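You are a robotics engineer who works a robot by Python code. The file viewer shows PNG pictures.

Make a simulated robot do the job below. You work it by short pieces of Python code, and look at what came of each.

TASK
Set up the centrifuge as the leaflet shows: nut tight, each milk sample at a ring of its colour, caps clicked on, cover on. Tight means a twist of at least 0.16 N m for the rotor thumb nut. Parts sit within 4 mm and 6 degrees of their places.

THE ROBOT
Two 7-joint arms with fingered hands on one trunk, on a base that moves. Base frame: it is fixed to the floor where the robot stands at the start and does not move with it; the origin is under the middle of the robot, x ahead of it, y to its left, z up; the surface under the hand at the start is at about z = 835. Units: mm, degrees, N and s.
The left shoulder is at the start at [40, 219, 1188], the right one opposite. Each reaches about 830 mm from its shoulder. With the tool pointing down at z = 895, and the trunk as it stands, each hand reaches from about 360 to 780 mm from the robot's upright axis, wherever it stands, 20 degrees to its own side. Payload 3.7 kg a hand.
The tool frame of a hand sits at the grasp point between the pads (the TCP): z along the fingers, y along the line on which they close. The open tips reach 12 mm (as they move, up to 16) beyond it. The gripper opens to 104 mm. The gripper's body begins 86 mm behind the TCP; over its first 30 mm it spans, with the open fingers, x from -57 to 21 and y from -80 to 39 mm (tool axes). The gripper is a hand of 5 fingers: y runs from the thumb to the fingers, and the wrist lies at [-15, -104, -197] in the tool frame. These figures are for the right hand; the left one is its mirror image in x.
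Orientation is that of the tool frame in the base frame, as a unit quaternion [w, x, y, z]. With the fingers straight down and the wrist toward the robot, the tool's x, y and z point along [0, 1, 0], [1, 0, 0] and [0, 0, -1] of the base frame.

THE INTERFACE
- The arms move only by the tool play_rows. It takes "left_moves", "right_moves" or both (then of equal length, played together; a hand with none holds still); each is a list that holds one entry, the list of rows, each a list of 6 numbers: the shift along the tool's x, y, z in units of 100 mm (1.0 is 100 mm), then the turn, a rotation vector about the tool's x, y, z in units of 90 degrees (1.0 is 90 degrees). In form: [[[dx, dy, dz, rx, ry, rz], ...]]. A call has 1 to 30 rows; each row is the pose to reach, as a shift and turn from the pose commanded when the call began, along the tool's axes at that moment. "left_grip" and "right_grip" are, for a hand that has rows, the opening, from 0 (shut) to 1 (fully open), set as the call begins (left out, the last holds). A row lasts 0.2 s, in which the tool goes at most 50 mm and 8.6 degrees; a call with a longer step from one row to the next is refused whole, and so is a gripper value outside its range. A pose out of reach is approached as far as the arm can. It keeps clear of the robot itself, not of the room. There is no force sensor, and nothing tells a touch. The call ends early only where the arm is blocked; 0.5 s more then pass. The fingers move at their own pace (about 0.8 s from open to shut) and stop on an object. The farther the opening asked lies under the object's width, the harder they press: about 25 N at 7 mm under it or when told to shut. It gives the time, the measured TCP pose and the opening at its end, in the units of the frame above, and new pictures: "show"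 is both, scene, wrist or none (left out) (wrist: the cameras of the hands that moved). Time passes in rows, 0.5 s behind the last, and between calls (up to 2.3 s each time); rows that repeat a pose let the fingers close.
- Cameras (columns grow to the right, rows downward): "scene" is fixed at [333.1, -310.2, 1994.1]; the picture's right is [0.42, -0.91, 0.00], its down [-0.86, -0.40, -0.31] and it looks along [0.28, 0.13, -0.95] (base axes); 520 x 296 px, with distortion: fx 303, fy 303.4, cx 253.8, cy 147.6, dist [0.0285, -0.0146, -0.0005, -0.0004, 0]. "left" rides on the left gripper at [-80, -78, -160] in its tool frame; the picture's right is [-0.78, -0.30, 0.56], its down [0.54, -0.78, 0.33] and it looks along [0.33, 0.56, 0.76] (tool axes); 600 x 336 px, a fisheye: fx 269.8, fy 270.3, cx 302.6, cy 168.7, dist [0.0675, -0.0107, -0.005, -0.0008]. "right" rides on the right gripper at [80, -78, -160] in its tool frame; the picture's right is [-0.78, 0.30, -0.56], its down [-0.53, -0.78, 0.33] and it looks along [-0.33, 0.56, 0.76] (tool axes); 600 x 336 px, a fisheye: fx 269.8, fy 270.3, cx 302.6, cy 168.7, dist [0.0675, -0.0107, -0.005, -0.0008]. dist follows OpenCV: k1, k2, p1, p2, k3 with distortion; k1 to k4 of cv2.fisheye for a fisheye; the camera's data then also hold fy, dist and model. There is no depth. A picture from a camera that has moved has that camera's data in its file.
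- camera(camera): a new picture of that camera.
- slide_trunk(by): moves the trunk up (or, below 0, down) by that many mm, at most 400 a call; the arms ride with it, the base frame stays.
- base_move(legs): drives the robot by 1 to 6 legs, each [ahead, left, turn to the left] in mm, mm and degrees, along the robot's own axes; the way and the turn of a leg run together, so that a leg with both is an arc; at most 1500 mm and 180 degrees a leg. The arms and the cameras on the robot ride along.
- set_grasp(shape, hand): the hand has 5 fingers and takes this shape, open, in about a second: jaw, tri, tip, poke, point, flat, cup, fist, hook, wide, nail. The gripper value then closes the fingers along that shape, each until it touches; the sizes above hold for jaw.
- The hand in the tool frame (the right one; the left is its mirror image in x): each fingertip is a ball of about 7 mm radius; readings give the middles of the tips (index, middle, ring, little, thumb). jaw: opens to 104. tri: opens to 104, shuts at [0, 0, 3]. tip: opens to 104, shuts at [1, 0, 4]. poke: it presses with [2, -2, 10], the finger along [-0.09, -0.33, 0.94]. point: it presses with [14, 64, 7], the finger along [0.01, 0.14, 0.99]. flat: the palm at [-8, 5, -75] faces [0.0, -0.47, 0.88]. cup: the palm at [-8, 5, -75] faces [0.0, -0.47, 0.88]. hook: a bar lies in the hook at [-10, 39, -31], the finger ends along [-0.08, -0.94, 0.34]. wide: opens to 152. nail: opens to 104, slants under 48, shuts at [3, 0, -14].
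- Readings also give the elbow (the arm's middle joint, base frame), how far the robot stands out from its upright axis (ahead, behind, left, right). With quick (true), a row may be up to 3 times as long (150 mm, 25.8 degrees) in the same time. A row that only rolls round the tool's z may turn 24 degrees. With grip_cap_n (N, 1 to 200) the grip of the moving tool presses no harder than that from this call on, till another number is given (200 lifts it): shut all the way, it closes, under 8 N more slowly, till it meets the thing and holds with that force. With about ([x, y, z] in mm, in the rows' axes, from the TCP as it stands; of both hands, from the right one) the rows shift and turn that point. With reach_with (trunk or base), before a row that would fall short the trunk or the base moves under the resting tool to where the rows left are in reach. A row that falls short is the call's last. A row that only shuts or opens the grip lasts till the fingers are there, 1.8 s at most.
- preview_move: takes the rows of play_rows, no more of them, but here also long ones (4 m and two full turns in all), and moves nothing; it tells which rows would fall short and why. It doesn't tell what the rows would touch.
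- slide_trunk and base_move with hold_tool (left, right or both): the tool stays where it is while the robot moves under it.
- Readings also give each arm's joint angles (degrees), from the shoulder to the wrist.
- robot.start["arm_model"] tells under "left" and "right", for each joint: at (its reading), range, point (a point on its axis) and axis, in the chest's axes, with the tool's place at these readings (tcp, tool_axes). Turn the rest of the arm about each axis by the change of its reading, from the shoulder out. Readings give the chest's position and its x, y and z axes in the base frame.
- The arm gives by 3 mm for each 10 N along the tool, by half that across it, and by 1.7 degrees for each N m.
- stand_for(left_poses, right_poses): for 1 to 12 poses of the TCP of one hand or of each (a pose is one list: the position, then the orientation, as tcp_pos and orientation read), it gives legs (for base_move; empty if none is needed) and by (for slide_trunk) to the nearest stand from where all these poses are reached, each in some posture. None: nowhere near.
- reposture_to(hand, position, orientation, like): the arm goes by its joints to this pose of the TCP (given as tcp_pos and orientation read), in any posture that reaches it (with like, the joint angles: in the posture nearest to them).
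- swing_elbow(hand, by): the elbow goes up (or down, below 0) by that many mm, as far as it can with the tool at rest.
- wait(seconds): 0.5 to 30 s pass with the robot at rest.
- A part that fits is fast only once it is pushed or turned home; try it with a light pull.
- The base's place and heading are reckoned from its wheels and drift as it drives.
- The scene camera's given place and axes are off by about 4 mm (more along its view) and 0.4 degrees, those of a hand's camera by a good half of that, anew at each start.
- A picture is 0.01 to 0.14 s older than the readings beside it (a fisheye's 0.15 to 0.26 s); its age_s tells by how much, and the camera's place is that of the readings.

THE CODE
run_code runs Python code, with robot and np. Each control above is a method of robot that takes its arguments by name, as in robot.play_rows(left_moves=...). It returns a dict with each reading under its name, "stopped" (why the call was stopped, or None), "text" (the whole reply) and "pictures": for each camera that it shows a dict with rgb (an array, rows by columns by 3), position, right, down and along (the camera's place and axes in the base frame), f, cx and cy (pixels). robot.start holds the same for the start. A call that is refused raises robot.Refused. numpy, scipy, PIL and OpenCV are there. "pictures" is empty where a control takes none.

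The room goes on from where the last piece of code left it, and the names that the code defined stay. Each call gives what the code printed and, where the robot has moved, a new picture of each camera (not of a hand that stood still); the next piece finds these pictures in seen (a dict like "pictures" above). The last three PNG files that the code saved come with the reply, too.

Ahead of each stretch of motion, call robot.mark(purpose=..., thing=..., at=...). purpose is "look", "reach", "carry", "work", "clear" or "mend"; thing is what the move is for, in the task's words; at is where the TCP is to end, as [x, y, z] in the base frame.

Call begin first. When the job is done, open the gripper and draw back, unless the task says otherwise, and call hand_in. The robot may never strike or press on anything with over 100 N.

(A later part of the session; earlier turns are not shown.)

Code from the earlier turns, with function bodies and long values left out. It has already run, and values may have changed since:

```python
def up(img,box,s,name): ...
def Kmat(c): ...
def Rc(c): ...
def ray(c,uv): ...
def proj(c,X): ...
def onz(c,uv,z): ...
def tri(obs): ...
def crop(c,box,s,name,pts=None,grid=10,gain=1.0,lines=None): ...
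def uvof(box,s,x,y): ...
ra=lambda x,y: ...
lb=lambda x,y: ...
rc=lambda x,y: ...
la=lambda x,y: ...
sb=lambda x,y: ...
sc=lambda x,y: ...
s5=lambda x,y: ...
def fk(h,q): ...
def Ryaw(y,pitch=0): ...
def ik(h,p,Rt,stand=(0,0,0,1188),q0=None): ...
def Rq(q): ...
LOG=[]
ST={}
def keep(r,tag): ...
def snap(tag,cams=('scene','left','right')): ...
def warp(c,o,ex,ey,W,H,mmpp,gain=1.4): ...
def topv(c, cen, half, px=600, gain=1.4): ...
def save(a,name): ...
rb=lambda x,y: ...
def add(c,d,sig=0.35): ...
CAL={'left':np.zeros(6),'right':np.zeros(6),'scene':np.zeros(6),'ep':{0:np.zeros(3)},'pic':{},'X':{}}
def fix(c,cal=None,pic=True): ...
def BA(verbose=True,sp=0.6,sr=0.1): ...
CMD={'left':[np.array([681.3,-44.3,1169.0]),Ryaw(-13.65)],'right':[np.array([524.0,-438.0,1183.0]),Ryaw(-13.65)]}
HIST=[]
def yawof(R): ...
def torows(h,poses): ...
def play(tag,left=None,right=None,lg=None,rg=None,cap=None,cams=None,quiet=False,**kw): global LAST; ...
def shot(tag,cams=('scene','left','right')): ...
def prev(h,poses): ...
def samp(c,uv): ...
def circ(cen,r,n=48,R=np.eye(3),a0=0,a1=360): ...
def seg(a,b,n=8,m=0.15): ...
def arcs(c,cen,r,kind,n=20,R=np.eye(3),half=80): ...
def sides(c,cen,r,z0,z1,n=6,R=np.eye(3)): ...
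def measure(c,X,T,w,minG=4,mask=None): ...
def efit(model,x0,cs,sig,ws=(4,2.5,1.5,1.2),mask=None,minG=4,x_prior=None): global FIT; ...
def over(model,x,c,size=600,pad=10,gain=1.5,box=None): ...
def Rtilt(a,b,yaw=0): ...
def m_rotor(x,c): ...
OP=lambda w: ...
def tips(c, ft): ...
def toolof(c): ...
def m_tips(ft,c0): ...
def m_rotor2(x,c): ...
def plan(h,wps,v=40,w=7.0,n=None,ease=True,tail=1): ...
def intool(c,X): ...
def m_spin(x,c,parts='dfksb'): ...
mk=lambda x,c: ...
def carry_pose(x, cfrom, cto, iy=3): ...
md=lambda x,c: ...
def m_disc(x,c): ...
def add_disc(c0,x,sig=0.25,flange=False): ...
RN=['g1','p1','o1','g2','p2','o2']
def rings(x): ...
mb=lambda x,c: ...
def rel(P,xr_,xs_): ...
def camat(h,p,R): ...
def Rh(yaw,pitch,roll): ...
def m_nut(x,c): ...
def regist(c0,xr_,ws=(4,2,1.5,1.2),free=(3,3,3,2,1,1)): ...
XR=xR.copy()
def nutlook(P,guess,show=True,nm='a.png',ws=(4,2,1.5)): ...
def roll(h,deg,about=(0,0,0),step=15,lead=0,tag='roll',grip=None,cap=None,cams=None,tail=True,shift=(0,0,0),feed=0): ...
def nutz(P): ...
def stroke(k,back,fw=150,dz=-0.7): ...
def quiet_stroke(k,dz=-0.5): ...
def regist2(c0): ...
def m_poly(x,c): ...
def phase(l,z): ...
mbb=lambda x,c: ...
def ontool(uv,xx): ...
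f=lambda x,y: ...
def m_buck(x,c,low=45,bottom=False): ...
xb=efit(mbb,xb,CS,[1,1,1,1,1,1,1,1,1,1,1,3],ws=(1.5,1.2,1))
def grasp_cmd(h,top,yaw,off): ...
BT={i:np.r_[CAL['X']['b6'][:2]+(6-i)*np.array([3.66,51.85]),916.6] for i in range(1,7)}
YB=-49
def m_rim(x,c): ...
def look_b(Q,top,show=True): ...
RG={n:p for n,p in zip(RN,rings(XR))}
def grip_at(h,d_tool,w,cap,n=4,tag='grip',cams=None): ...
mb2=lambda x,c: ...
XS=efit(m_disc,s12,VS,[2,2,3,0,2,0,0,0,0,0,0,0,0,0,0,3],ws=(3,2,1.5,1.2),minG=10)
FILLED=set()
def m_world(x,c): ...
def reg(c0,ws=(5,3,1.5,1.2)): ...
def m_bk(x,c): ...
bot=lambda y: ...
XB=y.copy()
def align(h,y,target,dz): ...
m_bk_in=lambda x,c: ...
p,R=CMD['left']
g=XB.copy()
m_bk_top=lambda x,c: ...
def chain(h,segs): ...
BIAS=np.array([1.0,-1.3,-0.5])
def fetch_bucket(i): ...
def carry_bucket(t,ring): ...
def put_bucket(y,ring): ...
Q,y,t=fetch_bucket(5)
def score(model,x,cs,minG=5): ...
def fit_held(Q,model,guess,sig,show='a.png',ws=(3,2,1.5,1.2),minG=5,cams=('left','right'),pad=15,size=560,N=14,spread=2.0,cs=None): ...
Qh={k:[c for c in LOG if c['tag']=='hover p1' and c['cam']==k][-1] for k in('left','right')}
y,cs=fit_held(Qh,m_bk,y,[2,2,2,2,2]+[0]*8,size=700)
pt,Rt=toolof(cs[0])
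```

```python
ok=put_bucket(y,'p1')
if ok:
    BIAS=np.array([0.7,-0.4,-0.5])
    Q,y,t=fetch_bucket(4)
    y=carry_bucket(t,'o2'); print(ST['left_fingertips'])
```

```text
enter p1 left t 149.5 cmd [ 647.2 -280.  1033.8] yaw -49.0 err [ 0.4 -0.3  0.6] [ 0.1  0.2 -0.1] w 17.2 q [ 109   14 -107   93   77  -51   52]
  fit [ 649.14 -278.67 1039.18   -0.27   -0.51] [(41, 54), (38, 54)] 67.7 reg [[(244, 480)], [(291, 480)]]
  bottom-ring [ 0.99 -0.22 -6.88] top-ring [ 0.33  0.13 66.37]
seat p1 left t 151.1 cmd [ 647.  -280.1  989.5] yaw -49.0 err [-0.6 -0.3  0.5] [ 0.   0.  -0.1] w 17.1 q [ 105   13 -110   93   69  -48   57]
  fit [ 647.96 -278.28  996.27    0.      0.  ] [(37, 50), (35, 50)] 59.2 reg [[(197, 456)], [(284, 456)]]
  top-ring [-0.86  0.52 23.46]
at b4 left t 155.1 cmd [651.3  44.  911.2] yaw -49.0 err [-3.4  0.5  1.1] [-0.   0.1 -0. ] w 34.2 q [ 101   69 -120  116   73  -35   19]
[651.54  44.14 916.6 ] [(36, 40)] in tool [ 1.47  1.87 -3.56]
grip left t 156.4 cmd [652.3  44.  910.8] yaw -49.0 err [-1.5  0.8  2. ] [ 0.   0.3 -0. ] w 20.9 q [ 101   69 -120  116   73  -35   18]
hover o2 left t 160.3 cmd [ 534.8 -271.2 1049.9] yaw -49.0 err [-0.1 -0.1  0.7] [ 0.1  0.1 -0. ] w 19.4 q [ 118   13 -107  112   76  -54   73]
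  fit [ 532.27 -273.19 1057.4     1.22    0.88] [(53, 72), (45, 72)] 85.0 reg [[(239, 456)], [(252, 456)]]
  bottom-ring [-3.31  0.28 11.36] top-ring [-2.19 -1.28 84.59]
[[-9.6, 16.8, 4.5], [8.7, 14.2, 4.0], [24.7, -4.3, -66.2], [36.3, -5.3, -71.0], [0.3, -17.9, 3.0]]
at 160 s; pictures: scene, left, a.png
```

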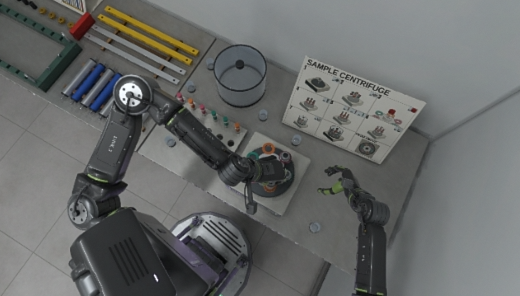

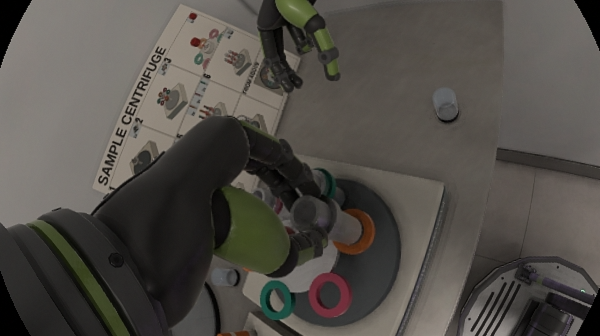

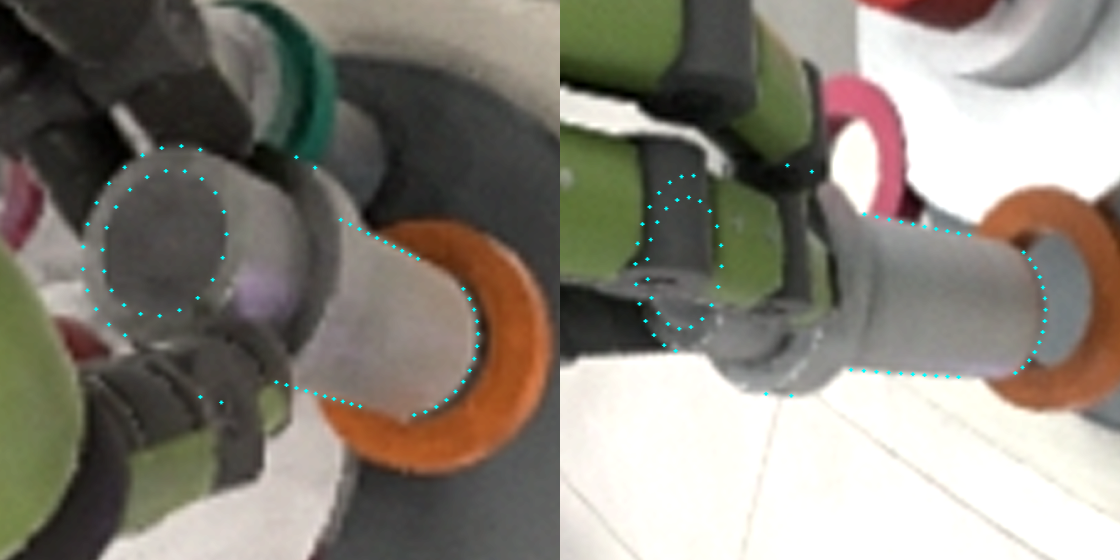

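```python
ok=put_bucket(y,'o2')
if ok:
    Q,y,t=fetch_bucket(3)
    y=carry_bucket(t,'o1'); print(ST['left_fingertips'])
```

```text
enter o2 left t 162.0 cmd [ 537.1 -270.1 1032.5] yaw -49.0 err [-0.1 -1.3  1. ] [-0.1  0.  -0. ] w 19.4 q [ 116   13 -109  114   69  -54   77]
  fit [ 535.46 -272.41 1039.59    0.06   -0.04] [(35, 54), (30, 54)] 58.3 reg [[(231, 456)], [(226, 456)]]
  bottom-ring [ 1.05 -0.43 -6.48] top-ring [ 1.   -0.5  66.78]
seat o2 left t 163.5 cmd [ 536.4 -269.7  987.7] yaw -49.0 err [-1.3 -1.   1.7] [-0.1 -0.1 -0. ] w 19.4 q [ 111   12 -112  114   60  -53   83]
  fit [ 533.38 -271.65  995.9     0.      0.  ] [(36, 50), (20, 50)] 47.0 reg [[(180, 432)], [(218, 432)]]
  top-ring [-1.08  0.26 23.1 ]
at b3 left t 168.4 cmd [654.9  95.8 911.2] yaw -49.0 err [-2.9  0.7  0.5] [-0.1  0.1 -0. ] w 36.4 q [ 104   77 -123  114   83  -34    2]
[653.63  94.15 916.6 ] [(28, 40)] in tool [ 0.85  1.63 -4.21]
grip left t 170.2 cmd [655.3  95.6 911.4] yaw -49.0 err [-0.9  1.3  2.3] [-0.1  0.1 -0. ] w 20.6 q [ 104   77 -122  114   84  -34    2]
hover o1 left t 174.5 cmd [ 653.1 -212.1 1049.9] yaw -49.0 err [-1.8  1.7 -0.4] [ 0.1  0.3 -0.1] w 19.1 q [ 112   26 -108  101   82  -50   46]
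  fit [ 652.66 -212.12 1053.77    0.84    0.25] [(53, 72), (53, 72)] 94.2 reg [[(320, 432)], [(256, 432)]]
  bottom-ring [-0.46  1.73  7.71] top-ring [-0.13  0.65 80.96]
[[-7.7, 14.9, 4.9], [8.5, 15.9, 2.9], [24.9, -4.0, -65.4], [37.5, -4.6, -71.1], [-0.3, -16.6, 3.0]]
at 175 s; pictures: scene, left, a.png
```

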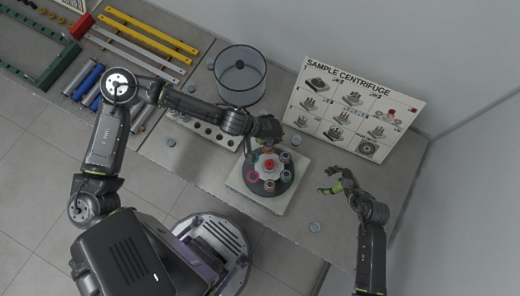

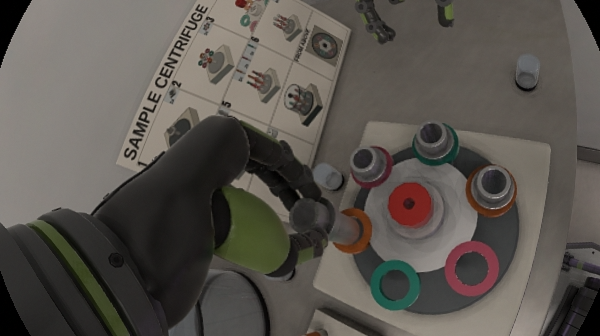

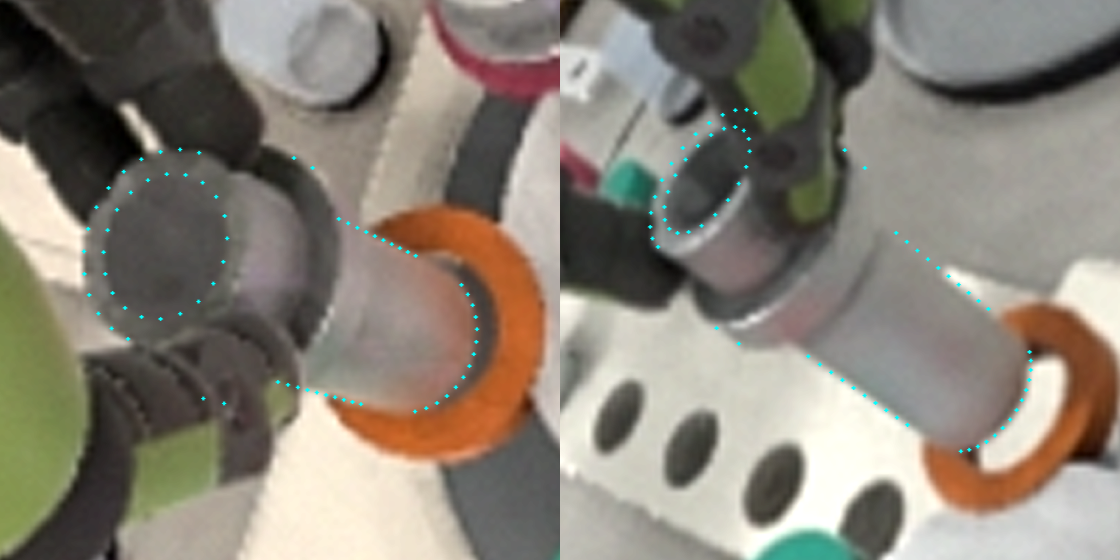

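```python
ok=put_bucket(y,'o1')
if ok:
    BIAS=np.array([1.2,-0.6,-0.5])
    Q,y,t=fetch_bucket(2)
    y=carry_bucket(t,'p2'); print(ST['left_fingertips'])
```

```text
enter o1 left t 175.9 cmd [ 653.3 -212.8 1036.2] yaw -49.0 err [-0.9 -0.   1.9] [ 0.3  0.2 -0.1] w 19.1 q [ 111   26 -110  102   79  -48   48]
  fit [ 653.53 -211.85 1041.08   -0.05    0.33] [(37, 54), (39, 54)] 67.3 reg [[(317, 432)], [(251, 432)]]
  bottom-ring [ 0.32  0.87 -4.98] top-ring [ 0.74  0.93 68.27]
seat o1 left t 177.8 cmd [ 652.7 -213.4  989.9] yaw -49.0 err [-1.5  1.7  2. ] [ 0.3  0.1 -0.1] w 18.2 q [ 106   26 -112  102   71  -45   53]
  fit [ 652.03 -211.69  996.23    0.      0.  ] [(31, 50), (37, 50)] 57.3 reg [[(273, 408)], [(240, 408)]]
  top-ring [-0.77  1.09 23.42]
at b2 left t 182.8 cmd [659.1 147.5 911.2] yaw -49.0 err [-0.5  0.   0.9] [-0.   0.1 -0. ] w 35.8 q [ 102   83 -119  109   95  -38  -14]
[656.64 148.19 916.6 ] [(11, 40)] in tool [-1.45 -3.04 -4.26]
Traceback (most recent call last):
  File "code62", line 6, in <module>
    y=carry_bucket(t,'p2'); print(ST['left_fingertips'])
  File "code58", line 17, in carry_bucket
    d=np.r_[t[0]-0.7,t[1]-1.2,np.clip(t[2]+4,-1,1)]; assert np.abs(d).max()<4
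                                                            ^^^^^^^^^^^^^^^^^
AssertionError
at 183 s; pictures: scene, left
```

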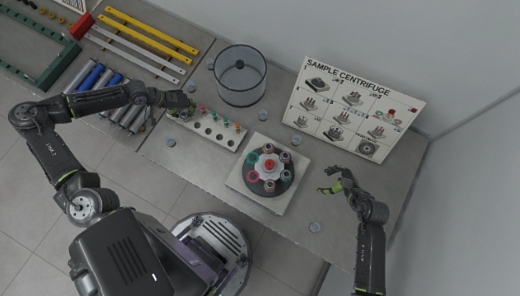

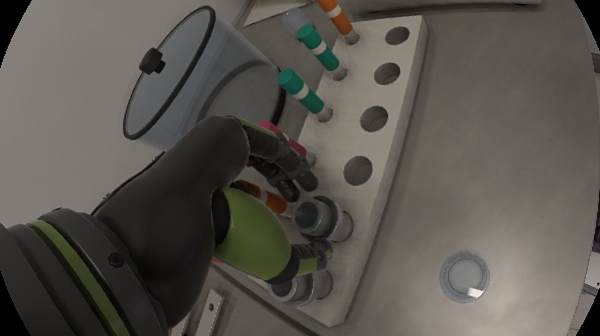

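```python
def look_b(Q,top,show=True):
    c=fix(Q['left'],pic=False); x=xb.copy(); x[:3]=top; x[3:5]=0
    mm=lambda x,c:m_buck(x,c)[:2]+[arcs(c,x[:3]-np.array([0,0,17.]),17.76,'near',14,half=100)]
    y,_=fit_held(None,mm,x,[3,3,0]+[0]*9,cs=[c],show='a.png' if show else None,pad=30,minG=3,N=16); t=intool(Q['left'],y[:3]); print('in tool',t)
    return y,t
y,t=look_b(Q,BT[2])
```

```text
fit [659.51 145.92 916.6    0.     0.  ] [(36, 54)] 32.9 reg []
in tool [-0.76  0.55 -4.27]
at 183 s; pictures: a.png
```

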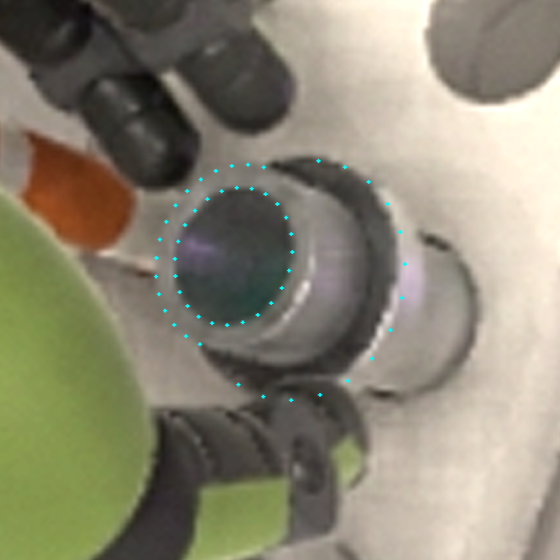

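```python
y=carry_bucket(t,'p2'); print(ST['left_fingertips'])
```

```text
grip left t 184.0 cmd [657.6 147.  911.5] yaw -49.0 err [-1.7 -0.   1.1] [ 0.1  0.1 -0. ] w 22.3 q [ 102   84 -119  110   94  -38  -14]
hover p2 left t 188.5 cmd [ 538.8 -205.2 1049.9] yaw -49.0 err [-2.6 -0.4  1.9] [ 0.1  0.1 -0. ] w 21.9 q [ 115   26 -104  123   72  -59   70]
  fit [ 538.   -206.67 1056.03    0.5     0.75] [(58, 72), (44, 72)] 92.6 reg [[(169, 408)], [(213, 408)]]
  bottom-ring [-1.4  -0.15  9.98] top-ring [-0.44 -0.78 83.23]
[[-9.1, 16.2, 3.1], [8.9, 17.0, 3.0], [24.8, -3.5, -66.6], [37.5, -5.8, -70.3], [-0.1, -16.2, 1.7]]
at 189 s; pictures: scene, left, a.png
```

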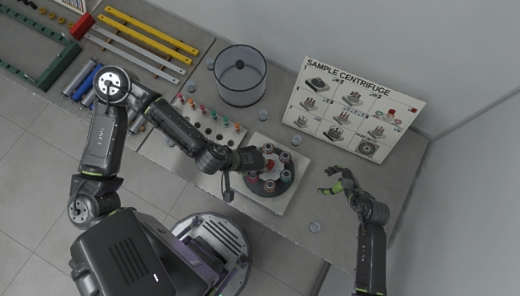

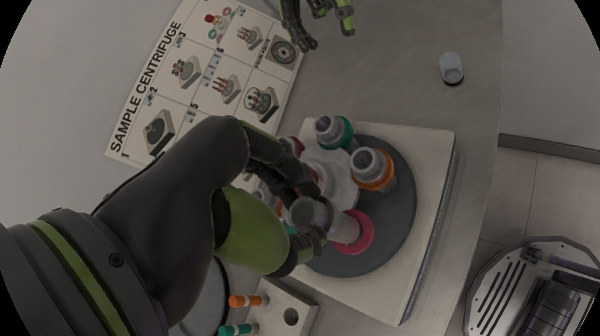

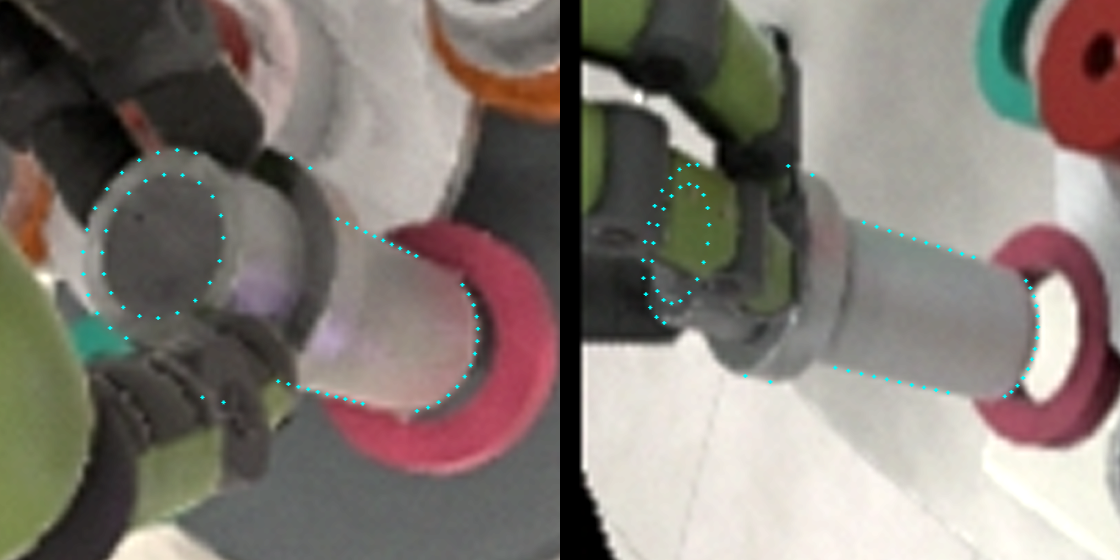

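```python
ok=put_bucket(y,'p2')
if ok:
    BIAS=np.array([0.3,-1.0,-0.5])
    Q,y,t=fetch_bucket(1); Qb1=Q
    y=carry_bucket(t,'g2'); print(ST['left_fingertips'])
```

```text
enter p2 left t 189.8 cmd [ 539.3 -204.4 1033.9] yaw -49.0 err [-1.5  1.2  1.5] [ 0.3  0.3 -0. ] w 22.0 q [ 113   26 -106  124   68  -58   72]
  fit [ 538.53 -204.05 1039.63   -0.64    0.07] [(42, 54), (30, 54)] 63.4 reg [[(154, 408)], [(222, 408)]]
  bottom-ring [-0.    1.01 -6.43] top-ring [ 0.09  1.83 66.82]
seat p2 left t 191.3 cmd [ 539.2 -205.7  989.1] yaw -49.0 err [-2.1  0.3  2.2] [ 0.2  0.3 -0. ] w 22.1 q [ 108   25 -109  124   59  -57   77]
  fit [ 538.76 -204.63  996.05    0.      0.  ] [(34, 50), (23, 50)] 47.0 reg [[(132, 384)], [(186, 384)]]
  top-ring [ 0.33  1.26 23.24]
at b1 left t 196.4 cmd [661.8 198.9 911.2] yaw -49.0 err [-2.7 -0.5  0. ] [-0.1  0.2 -0. ] w 36.8 q [ 101   88 -118  104  104  -40  -29]
  fit [660.4  198.33 916.6    0.     0.  ] [(44, 54)] 35.5 reg []
in tool [-0.37  2.07 -5.81]
grip left t 197.7 cmd [661.6 197.6 912.2] yaw -49.0 err [-2.2  1.1 -0.2] [-0.1  0.2 -0. ] w 21.1 q [ 101   88 -117  104  104  -40  -29]
hover g2 left t 202.5 cmd [ 597.9 -175.6 1049.9] yaw -49.0 err [-2.4  0.3  2.1] [-0.1  0.2 -0. ] w 19.1 q [ 114   33 -107  116   76  -54   56]
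  fit [ 597.61 -174.46 1055.7     1.74    1.18] [(52, 72), (44, 72)] 86.1 reg [[(221, 384)], [(191, 384)]]
  bottom-ring [-1.51  4.08  9.69] top-ring [ 0.    1.86 82.9 ]
[[-8.4, 15.3, 3.2], [9.8, 16.3, 3.8], [25.0, -4.1, -66.4], [36.3, -6.2, -70.3], [0.7, -17.3, 3.4]]
at 203 s; pictures: scene, left, a.png
```

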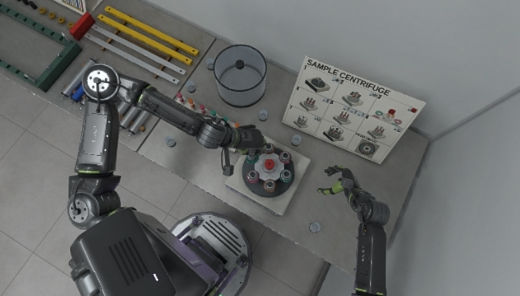

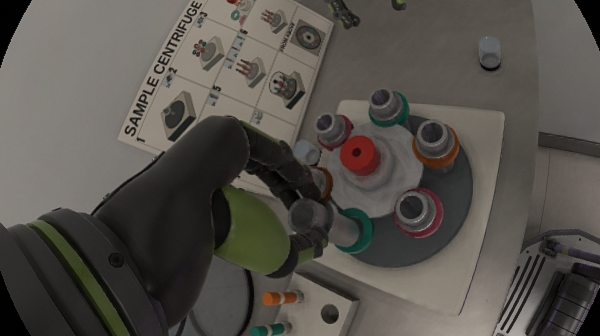

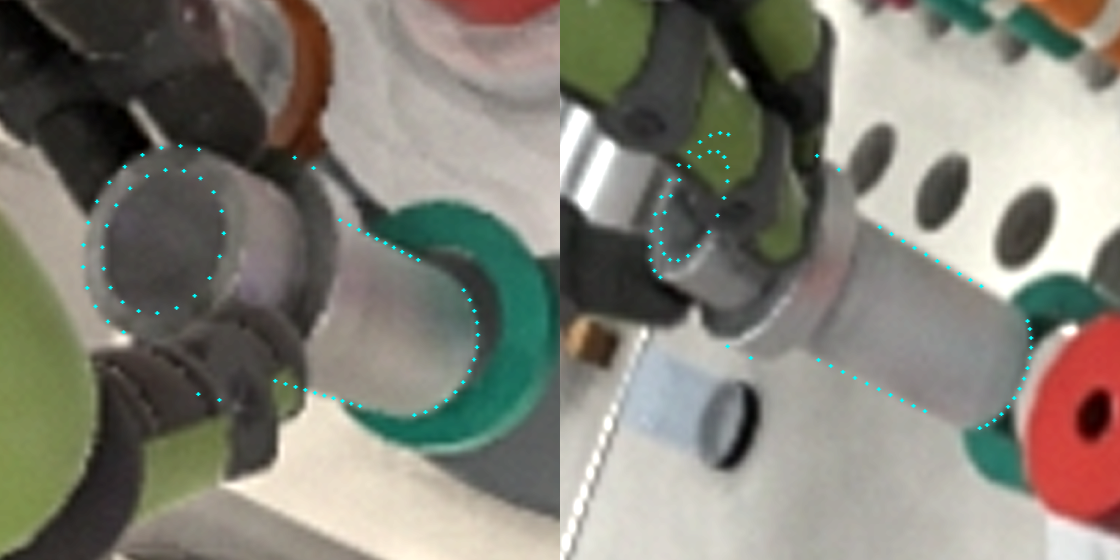

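```python
ok=put_bucket(y,'g2')
pic=lambda tag,cam:[c for c in LOG if c['tag']==tag and c['cam']==cam][-1]
crop(pic('at b2','left'),(260,0,370,135),7,'a.png',gain=2)
crop(pic('at b1','left'),(230,0,400,200),5,'b.png',gain=2)
```

```text
enter g2 left t 204.0 cmd [ 598.  -177.6 1034.2] yaw -49.0 err [-1.7  1.4  1.4] [ 0.2  0.4 -0. ] w 19.1 q [ 112   34 -107  118   71  -52   59]
  fit [ 597.85 -176.29 1041.03    0.15   -0.45] [(36, 54), (33, 54)] 59.6 reg [[(205, 384)], [(186, 384)]]
  bottom-ring [ 0.82  0.22 -5.03] top-ring [ 0.24  0.02 68.22]
seat g2 left t 205.7 cmd [ 597.9 -177.6  988. ] yaw -49.0 err [-1.9  2.2  2.2] [ 0.2  0.3 -0. ] w 19.1 q [ 107   33 -110  118   61  -50   64]
  fit [ 598.03 -176.24  995.94    0.      0.  ] [(32, 50), (15, 50)] 42.4 reg [[(176, 360)], [(183, 360)]]
  top-ring [ 0.43  0.08 23.13]
at 206 s; pictures: scene, left, a.png, b.png
```

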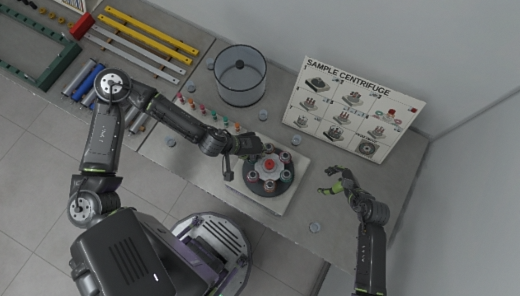

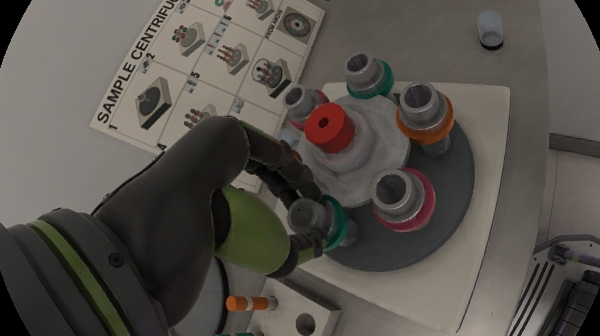

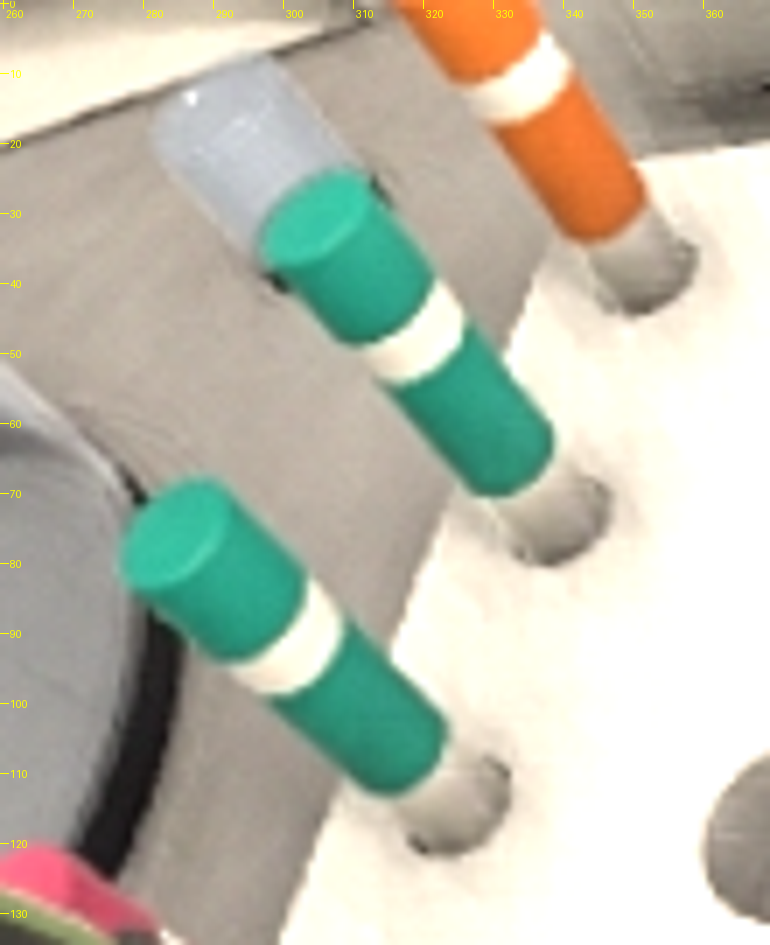

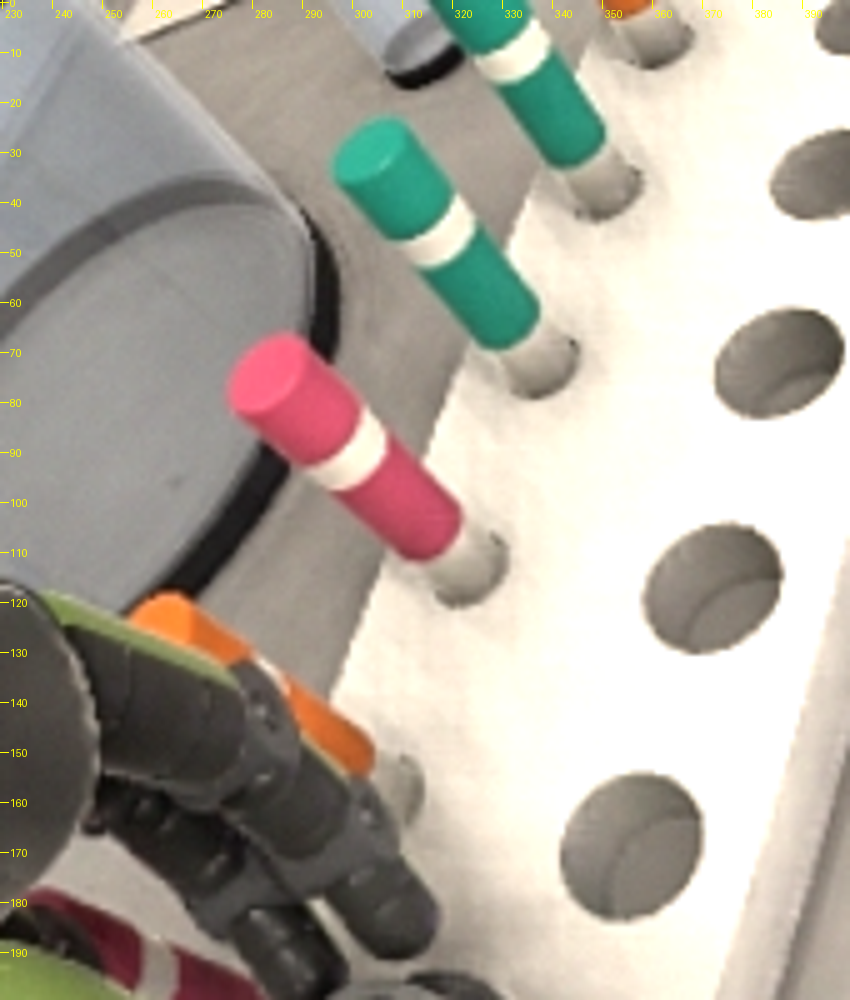

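```python
# sample: x,y,ztop,tx,ty, cap r, cap h, body r, label top, label bottom, length
def m_smp(x,c,low=None,end=False):
    R=Rtilt(x[3],x[4]); o=np.array(x[:3]); Z=R[:,2]
    e=[arcs(c,o,x[5],'far',14,R,90),arcs(c,o-Z*x[6],x[5],'near',10,R,70),sides(c,o,x[5],-x[6]+1,-1,4,R),arcs(c,o-Z*x[8],x[7],'near',8,R,65),arcs(c,o-Z*x[9],x[7],'near',8,R,65),sides(c,o,x[7],-(low or x[9]),-x[8],10,R)]
    if end: e.append(arcs(c,o-Z*x[10],x[7],'near',10,R,60))
    return e
STP={i:np.r_[CAL['X']['s6'][:2]+(6-i)*np.array([3.5,51.75]),934.6] for i in range(1,7)}
for cc,i in((pic('at b2','left'),4),(pic('at b2','left'),5),(pic('at b1','left'),3),(pic('at b1','left'),4)):
    xsm,_=fit_held(None,m_smp,np.r_[STP[i],0,0,9,18,8,27,57,91],[2,2,0,0,0,1,2,1,3,3,0],cs=[fix(cc)],minG=8,N=6); print(xsm,xsm[:2]-STP[i][:2])
XM=xsm.copy()
def fetch_sample(i,bias):
    g=grasp_cmd('left',STP[i],YB,(0.7,1.0,-4.5))+bias; p,R=CMD['left']
    robot.mark(purpose='reach',thing='milk sample',at=g.round(1).tolist())
    up=p.copy(); up[2]=max(p[2]+30,1036); mid=np.array([0.45*p[0]+0.55*g[0],min(max(p[1]+60,-130),g[1]-45),1036])
    pl=[(p,R)]+plan('left',[(up,YB),(mid,YB),(g+[0,-1,40],YB),(g,YB)],v=42)
    Q=play('at s%d'%i,left=pl,lg=OP(32),cams=('left',))
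    c=fix(Q['left'],pic=False); x=XM.copy(); x[:3]=STP[i]; x[3:5]=0
    y,_=fit_held(None,m_smp,x,[3,3,0,1,1]+[0]*6,cs=[c],show='b.png',pad=25,minG=5,N=10); t=intool(Q['left'],y[:3]); print('in tool',t)
    return Q,y,t
Q,y,t=fetch_sample(6,np.array([0.5,-1.0,-0.3]))
```

```text
fit [709.12  37.36 934.6    0.     0.  ] [(62, 68)] 59.6 reg []
[709.12  37.36 934.6    0.     0.     8.35  17.51   7.94  26.35  54.35  91.  ] [ 3.16 -3.3 ]
  fit [706.98 -16.29 934.6    0.     0.  ] [(61, 68)] 58.1 reg []
[706.98 -16.29 934.6    0.     0.     8.49  18.74   8.03  27.96  56.25  91.  ] [ 4.52 -5.21]
  fit [710.3  89.7 934.6   0.    0. ] [(63, 68)] 57.7 reg []
[710.3   89.7  934.6    0.     0.     8.57  17.42   7.95  26.74  54.56  91.  ] [ 0.84 -2.72]
  fit [706.21  38.16 934.6    0.     0.  ] [(67, 68)] 61.5 reg []
[706.21  38.16 934.6    0.     0.     8.4   17.1    7.89  26.01  54.13  91.  ] [ 0.25 -2.5 ]
at s6 left t 209.7 cmd [700.1 -63.9 928.9] yaw -49.0 err [-2.5 -0.2 -0.2] [ 0.1  0.  -0. ] w 35.6 q [ 100   48 -115  104   74  -37   30]
  fit [700.73 -65.14 934.6   -0.16   0.64] [(60, 68)] 56.5 reg []
in tool [ 1.39  3.15 -4.94]
at 210 s; pictures: scene, left, a.png, b.png
```

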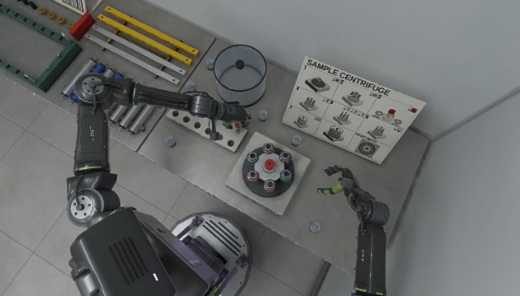

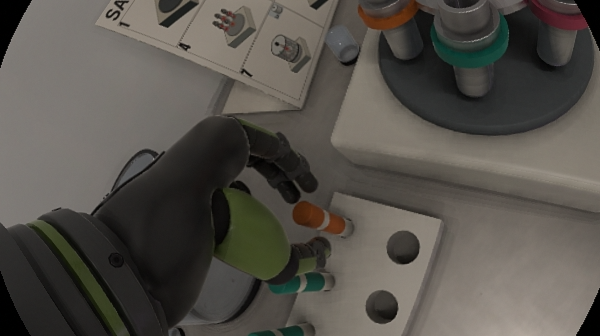

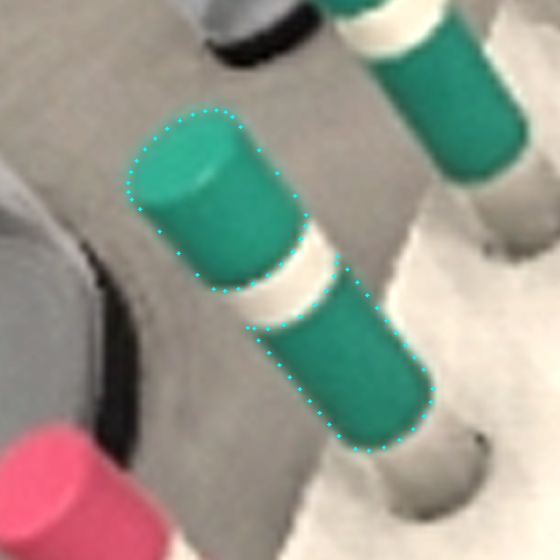

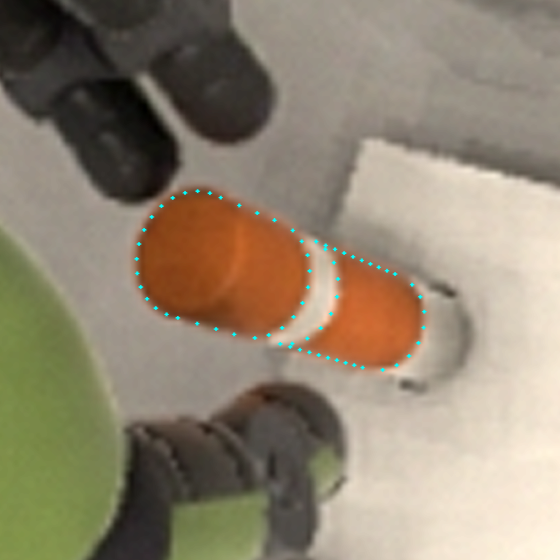

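```python
XM[5:10]=[8.45,17.4,7.95,26.4,54.4]
m_smp_full=lambda x,c:m_smp(x,c,low=x[10]-8,end=True)
botS=lambda y:y[:3]-Rtilt(y[3],y[4])[:,2]*y[10]
MZ=23.1
def carry_sample(t,ring,freeL=0):
    d=np.r_[t[0]-0.7,t[1]-2.2,np.clip(t[2]+5,-1,1)]; assert np.abs(d).max()<4
    hv=grasp_cmd('left',RG[ring]+[0,0,MZ+91+9],YB,(0.7,2.2,-5))+[0,0,0]
    robot.mark(purpose='carry',thing='milk sample',at=(hv-[0,0,78]).round(1).tolist())
    grip_at('left',d,7,9); p,R=CMD['left']; print(ST['left_fingertips'])
    zt=1122 if ring in('o2','p1','g1') else 1110
    a=p+[0,0,125]; a[:2]+=(hv-p)[:2]*0.08; b=hv+[0,0,0]; b[2]=zt; u=(p-hv)[:2]; u/=np.linalg.norm(u); b[:2]+=u*28
    m=a+(b-a)*0.4; m[2]=zt
    wps=[(a,None)]+([(m,None)] if np.linalg.norm((a-b)[:2])>90 else [])+[(b,None),(hv,None)]
    Q=play('hover s '+ring,left=chain('left',[([(p+[0,0,30],None)],dict(v=14,ease=False,n=3)),(wps,dict(v=42))]),cams=('left','right'))
    pt,Rt=toolof(reg(Q['left'])); g=XM.copy(); g[:3]=pt+Rt@[0.7,2.2,-5]; g[3:5]=0
    y,cs=fit_held(Q,m_smp_full,g,[2,2,2,2.5,2.5,0,0,0,0,0,freeL],pad=25); print('  bottom-mouth',botS(y)-RG[ring]-[0,0,MZ],'top-ring',y[:3]-RG[ring],y[10],ST['left_fingertips'])
    return y
y=carry_sample(t,'o2',freeL=3)
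```

```text
grip left t 211.0 cmd [701.2 -64.2 928.8] yaw -49.0 err [-3.3  0.8  0.6] [ 0.1  0.  -0. ] w 14.2 q [ 100   48 -115  104   74  -37   30]
[[-7.6, 12.7, 4.2], [9.4, 13.3, 4.6], [25.4, -6.9, -60.6], [35.5, -9.0, -66.8], [-0.2, -13.5, 1.7]]
hover s o2 left t 215.2 cmd [ 534.3 -271.1 1090. ] yaw -49.0 err [-1.5  1.4 -0.1] [ 0.1  0.  -0. ] w 11.8 q [ 122   14 -104  111   82  -57   69]
  fit [ 533.32 -272.48 1097.07    2.13    1.07] [(63, 78), (50, 78)] 101.0 reg [[(167, 360)], [(176, 360)]]
  bottom-mouth [-2.85  2.84  9.48] top-ring [ -1.14  -0.57 124.26] 91.75874763995583 [[-8.5, 12.2, 4.4], [8.5, 11.9, 4.1], [25.8, -5.0, -65.0], [37.0, -6.8, -69.8], [-0.2, -11.8, 2.2]]
at 215 s; pictures: scene, left, a.png
```

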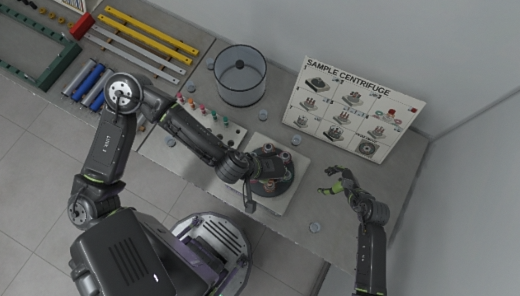

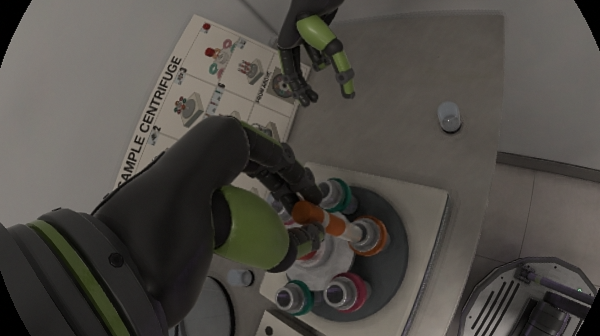

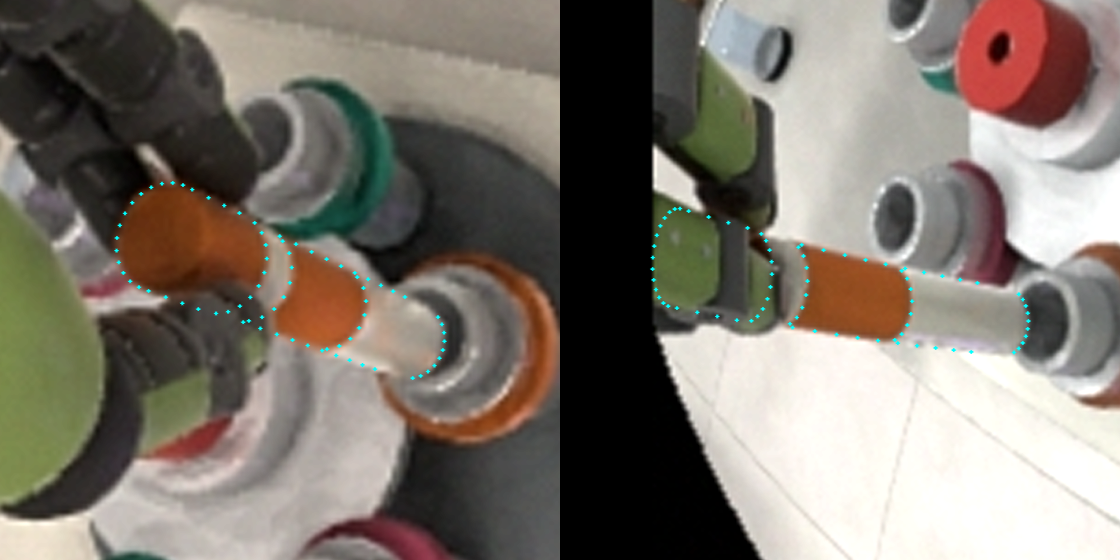

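```python
XM[10]=91.8
def m_world(x,c):
    R=Rtilt(x[3],x[4],x[5]); o=XR[:3]; e=[]
    for n in RN:
        e.append(arcs(c,RG[n],XR[8],'near',30,half=105))
        if n in MOUTH: e+=[circ(MOUTH[n],9.55,20)]
    e+=m_disc(XS,c)
    e+=[circ([593.4,-242,1009.75],4.3,10),arcs(c,[593.4,-242,1009.75],16.4,'far',16,half=90)]
    return [((X-o)@R.T+o+x[:3],T@R.T) for X,T in e]
MOUTH={}
VS=[reg(pic(t_,k)) for t_,k in(('hover g2','left'),('enter g2','left'),('seat g2','left'),('hover s o2','left'),('at s6','left'),('hover s o2','right'),('seat g2','right'))]
VS=VS[:4]+VS[5:]
for n in RN:
    z=efit(lambda x,c:[circ(x,9.55,24)],RG[n]+[0,0,MZ],VS,[1,1,1],ws=(2,1.2,1)); print(n,z-RG[n],FIT['n']); MOUTH[n]=z
SZ=44.0
def put_sample(y,ring):
    M=MOUTH[ring]; q,R2=align('left',y,M,0); h=botS(y)[2]-M[2]
    Q=play('enter s '+ring,left=plan('left',[(q+[0,0,-h+4],R2),(q+[0,0,-h-7],R2)],v=7),cams=('left','right'))
    g=XM.copy(); g[:3]=M+[0,0,91.8-7]; g[3:5]=0; mm=lambda x,c:m_smp(x,c,low=76)
    y2,cs=fit_held(Q,mm,g,[2,2,2,2,2]+[0]*6,show=None,N=6); b=botS(y2)-M; t=y2[:3]-M; print('  bottom-mouth',b,'top-mouth',t)
    if b[2]>-4 or np.abs(t[:2]).max()>3 or np.hypot(*b[:2])>2.2 or HIST[-1][3][2]>3.5:
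        save(np.hstack([over(mm,y2,c,560,gain=1.9,pad=25) for c in cs]),'b.png'); print('CHECK'); return False
    p,R=CMD['left']; MOUTH.pop(ring)
    Q=play('seat s '+ring,left=plan('left',[(p+np.r_[-t[:2]*0.7,XR[2]+SZ-y2[2]],None)],v=20),cams=('left','right'))
    g[:3]=np.r_[M[:2],XR[2]+SZ+1]; y3,cs=fit_held(Q,lambda x,c:m_smp(x,c)[:3],g,[2,2,2]+[0]*8,show='c.png',N=6,pad=30,size=400); print('  top-ring',y3[:3]-RG[ring])
    return y3[2]-XR[2]<SZ+4
y,cs=fit_held({k:pic('hover s o2',k) for k in('left','right')},m_smp_full,y,[2,2,2,2.5,2.5,0,0,0,0,0,0],pad=25,N=3,show=None); print(botS(y)-MOUTH['o2'])
MOUTH0=dict(MOUTH)
ok=put_sample(y,'o2')
```

```text
g1 [ 0.01  0.56 23.03] [(24, 24), (24, 24), (23, 24), (15, 24), (24, 24), (24, 24)]
p1 [-0.62  0.64 23.15] [(24, 24), (22, 24), (24, 24), (12, 24), (22, 24), (22, 24)]
o1 [-0.5   2.22 22.49] [(2, 24), (8, 24), (2, 24), (0, 24), (24, 24), (24, 24)]
g2 [ 0.16  0.2  23.47] [(2, 24), (6, 24), (19, 24), (23, 24), (24, 24), (8, 24)]
p2 [ 0.38  1.08 23.13] [(24, 24), (24, 24), (23, 24), (24, 24), (24, 24), (24, 24)]
o2 [-1.04  0.28 22.87] [(24, 24), (24, 24), (22, 24), (13, 24), (19, 24), (24, 24)]
  fit [ 533.4  -272.43 1097.15    2.04    1.12] [(62, 78), (50, 78)] 103.5 reg [[(233, 436)], [(303, 436)]]
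[-1.8   2.48  9.79]
enter s o2 left t 216.5 cmd [ 534.4 -270.5 1073.1] yaw -49.0 err [-0.5  1.6  1.3] [ 0.2  0.1 -0. ] w 12.5 q [ 121   14 -106  113   77  -54   74]
  fit [ 533.79 -269.92 1080.98   -0.46   -0.36] [(49, 68), (42, 68)] 84.0 reg [[(219, 436)], [(302, 436)]]
  bottom-mouth [ 0.96  0.97 -6.49] top-mouth [ 0.38  1.71 85.3 ]
seat s o2 left t 218.2 cmd [ 534.2 -271.7 1009. ] yaw -49.0 err [-2.7  0.9  1.5] [0.2 0.1 0. ] w 12.7 q [ 114   12 -111  115   64  -53   82]
  fit [ 531.93 -271.8  1019.78    0.      0.  ] [(25, 32), (10, 32)] 30.8 reg [[(175, 416)], [(261, 416)]]
  top-ring [-2.53  0.11 46.97]
at 218 s; pictures: scene, left, c.png
```

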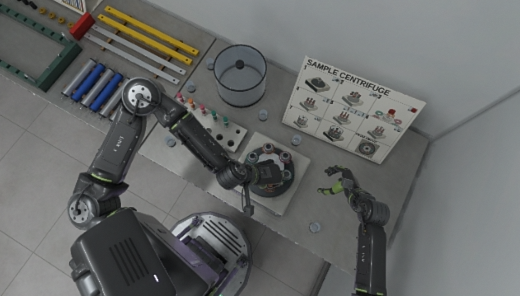

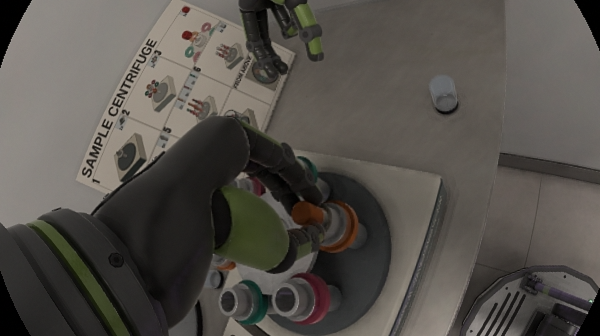

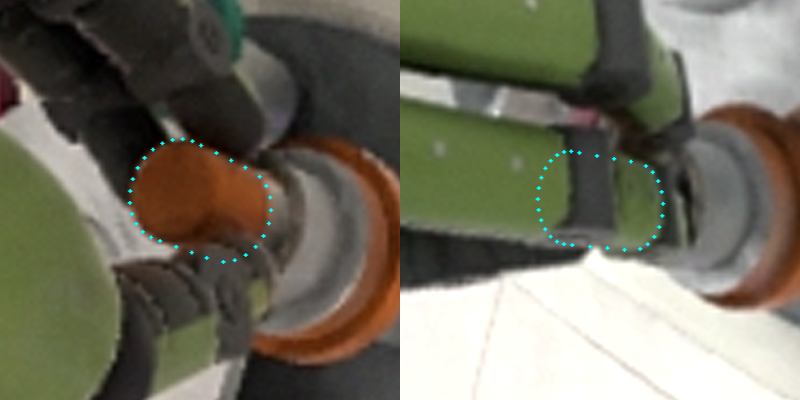

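```python
MOUTH['o1']=RG['o1']+[-0.6,1.1,23.1]; MOUTH0['o1']=MOUTH['o1']
SB=np.array([1.2,-1.2,-0.3])
Q,y,t=fetch_sample(5,SB)
y=carry_sample(t,'g1')
cs=[reg(pic('hover s g1',k)) for k in('left','right')]
g=XM.copy(); g[:3]=RG['o2']+[0,0,45]; g[3:5]=0
z,_=fit_held(None,lambda x,c:m_smp(x,c)[:3],g,[2,2,2]+[0]*8,cs=cs,show='c.png',N=6,pad=30,size=400); print(z[:3]-RG['o2'])
```

```text
at s5 left t 222.9 cmd [704.3 -12.4 928.9] yaw -49.0 err [-1.8  0.9 -0. ] [0.  0.  0.2] w 35.5 q [ 105   54 -122  105   81  -33   20]
  fit [704.84 -12.72 934.6    0.03   0.55] [(64, 68)] 60.0 reg []
in tool [-0.32  2.06 -4.89]
grip left t 224.2 cmd [703.4 -13.  928.8] yaw -49.0 err [-0.9  1.4  0. ] [-0.   0.1 -0. ] w 10.6 q [ 105   54 -122  105   81  -33   20]
[[-9.3, 12.9, 3.8], [8.6, 10.9, 4.0], [24.5, -6.9, -60.3], [34.8, -8.3, -65.5], [-0.1, -14.0, 3.4]]
hover s g1 left t 228.7 cmd [ 589.5 -307.6 1090. ] yaw -49.0 err [-0.3 -0.3  1.3] [ 0.1  0.  -0. ] w 10.9 q [ 122    8 -109   94   90  -51   56]
  fit [ 588.64 -310.16 1099.05    1.77    0.31] [(58, 78), (46, 78)] 95.0 reg [[(220, 416)], [(244, 416)]]
  bottom-mouth [-1.5   1.05 11.38] top-ring [ -1.    -1.79 126.24] 91.8 [[-9.3, 12.9, 3.8], [8.2, 10.5, 3.4], [24.5, -3.8, -65.1], [37.5, -5.4, -70.3], [-0.1, -14.0, 3.4]]
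  fit [ 533.45 -273.04 1019.21    0.      0.  ] [(21, 32), (28, 32)] 44.6 reg [[(220, 416)], [(244, 416)]]
[-1.   -1.13 46.4 ]
at 229 s; pictures: scene, left, b.png, a.png, c.png
```

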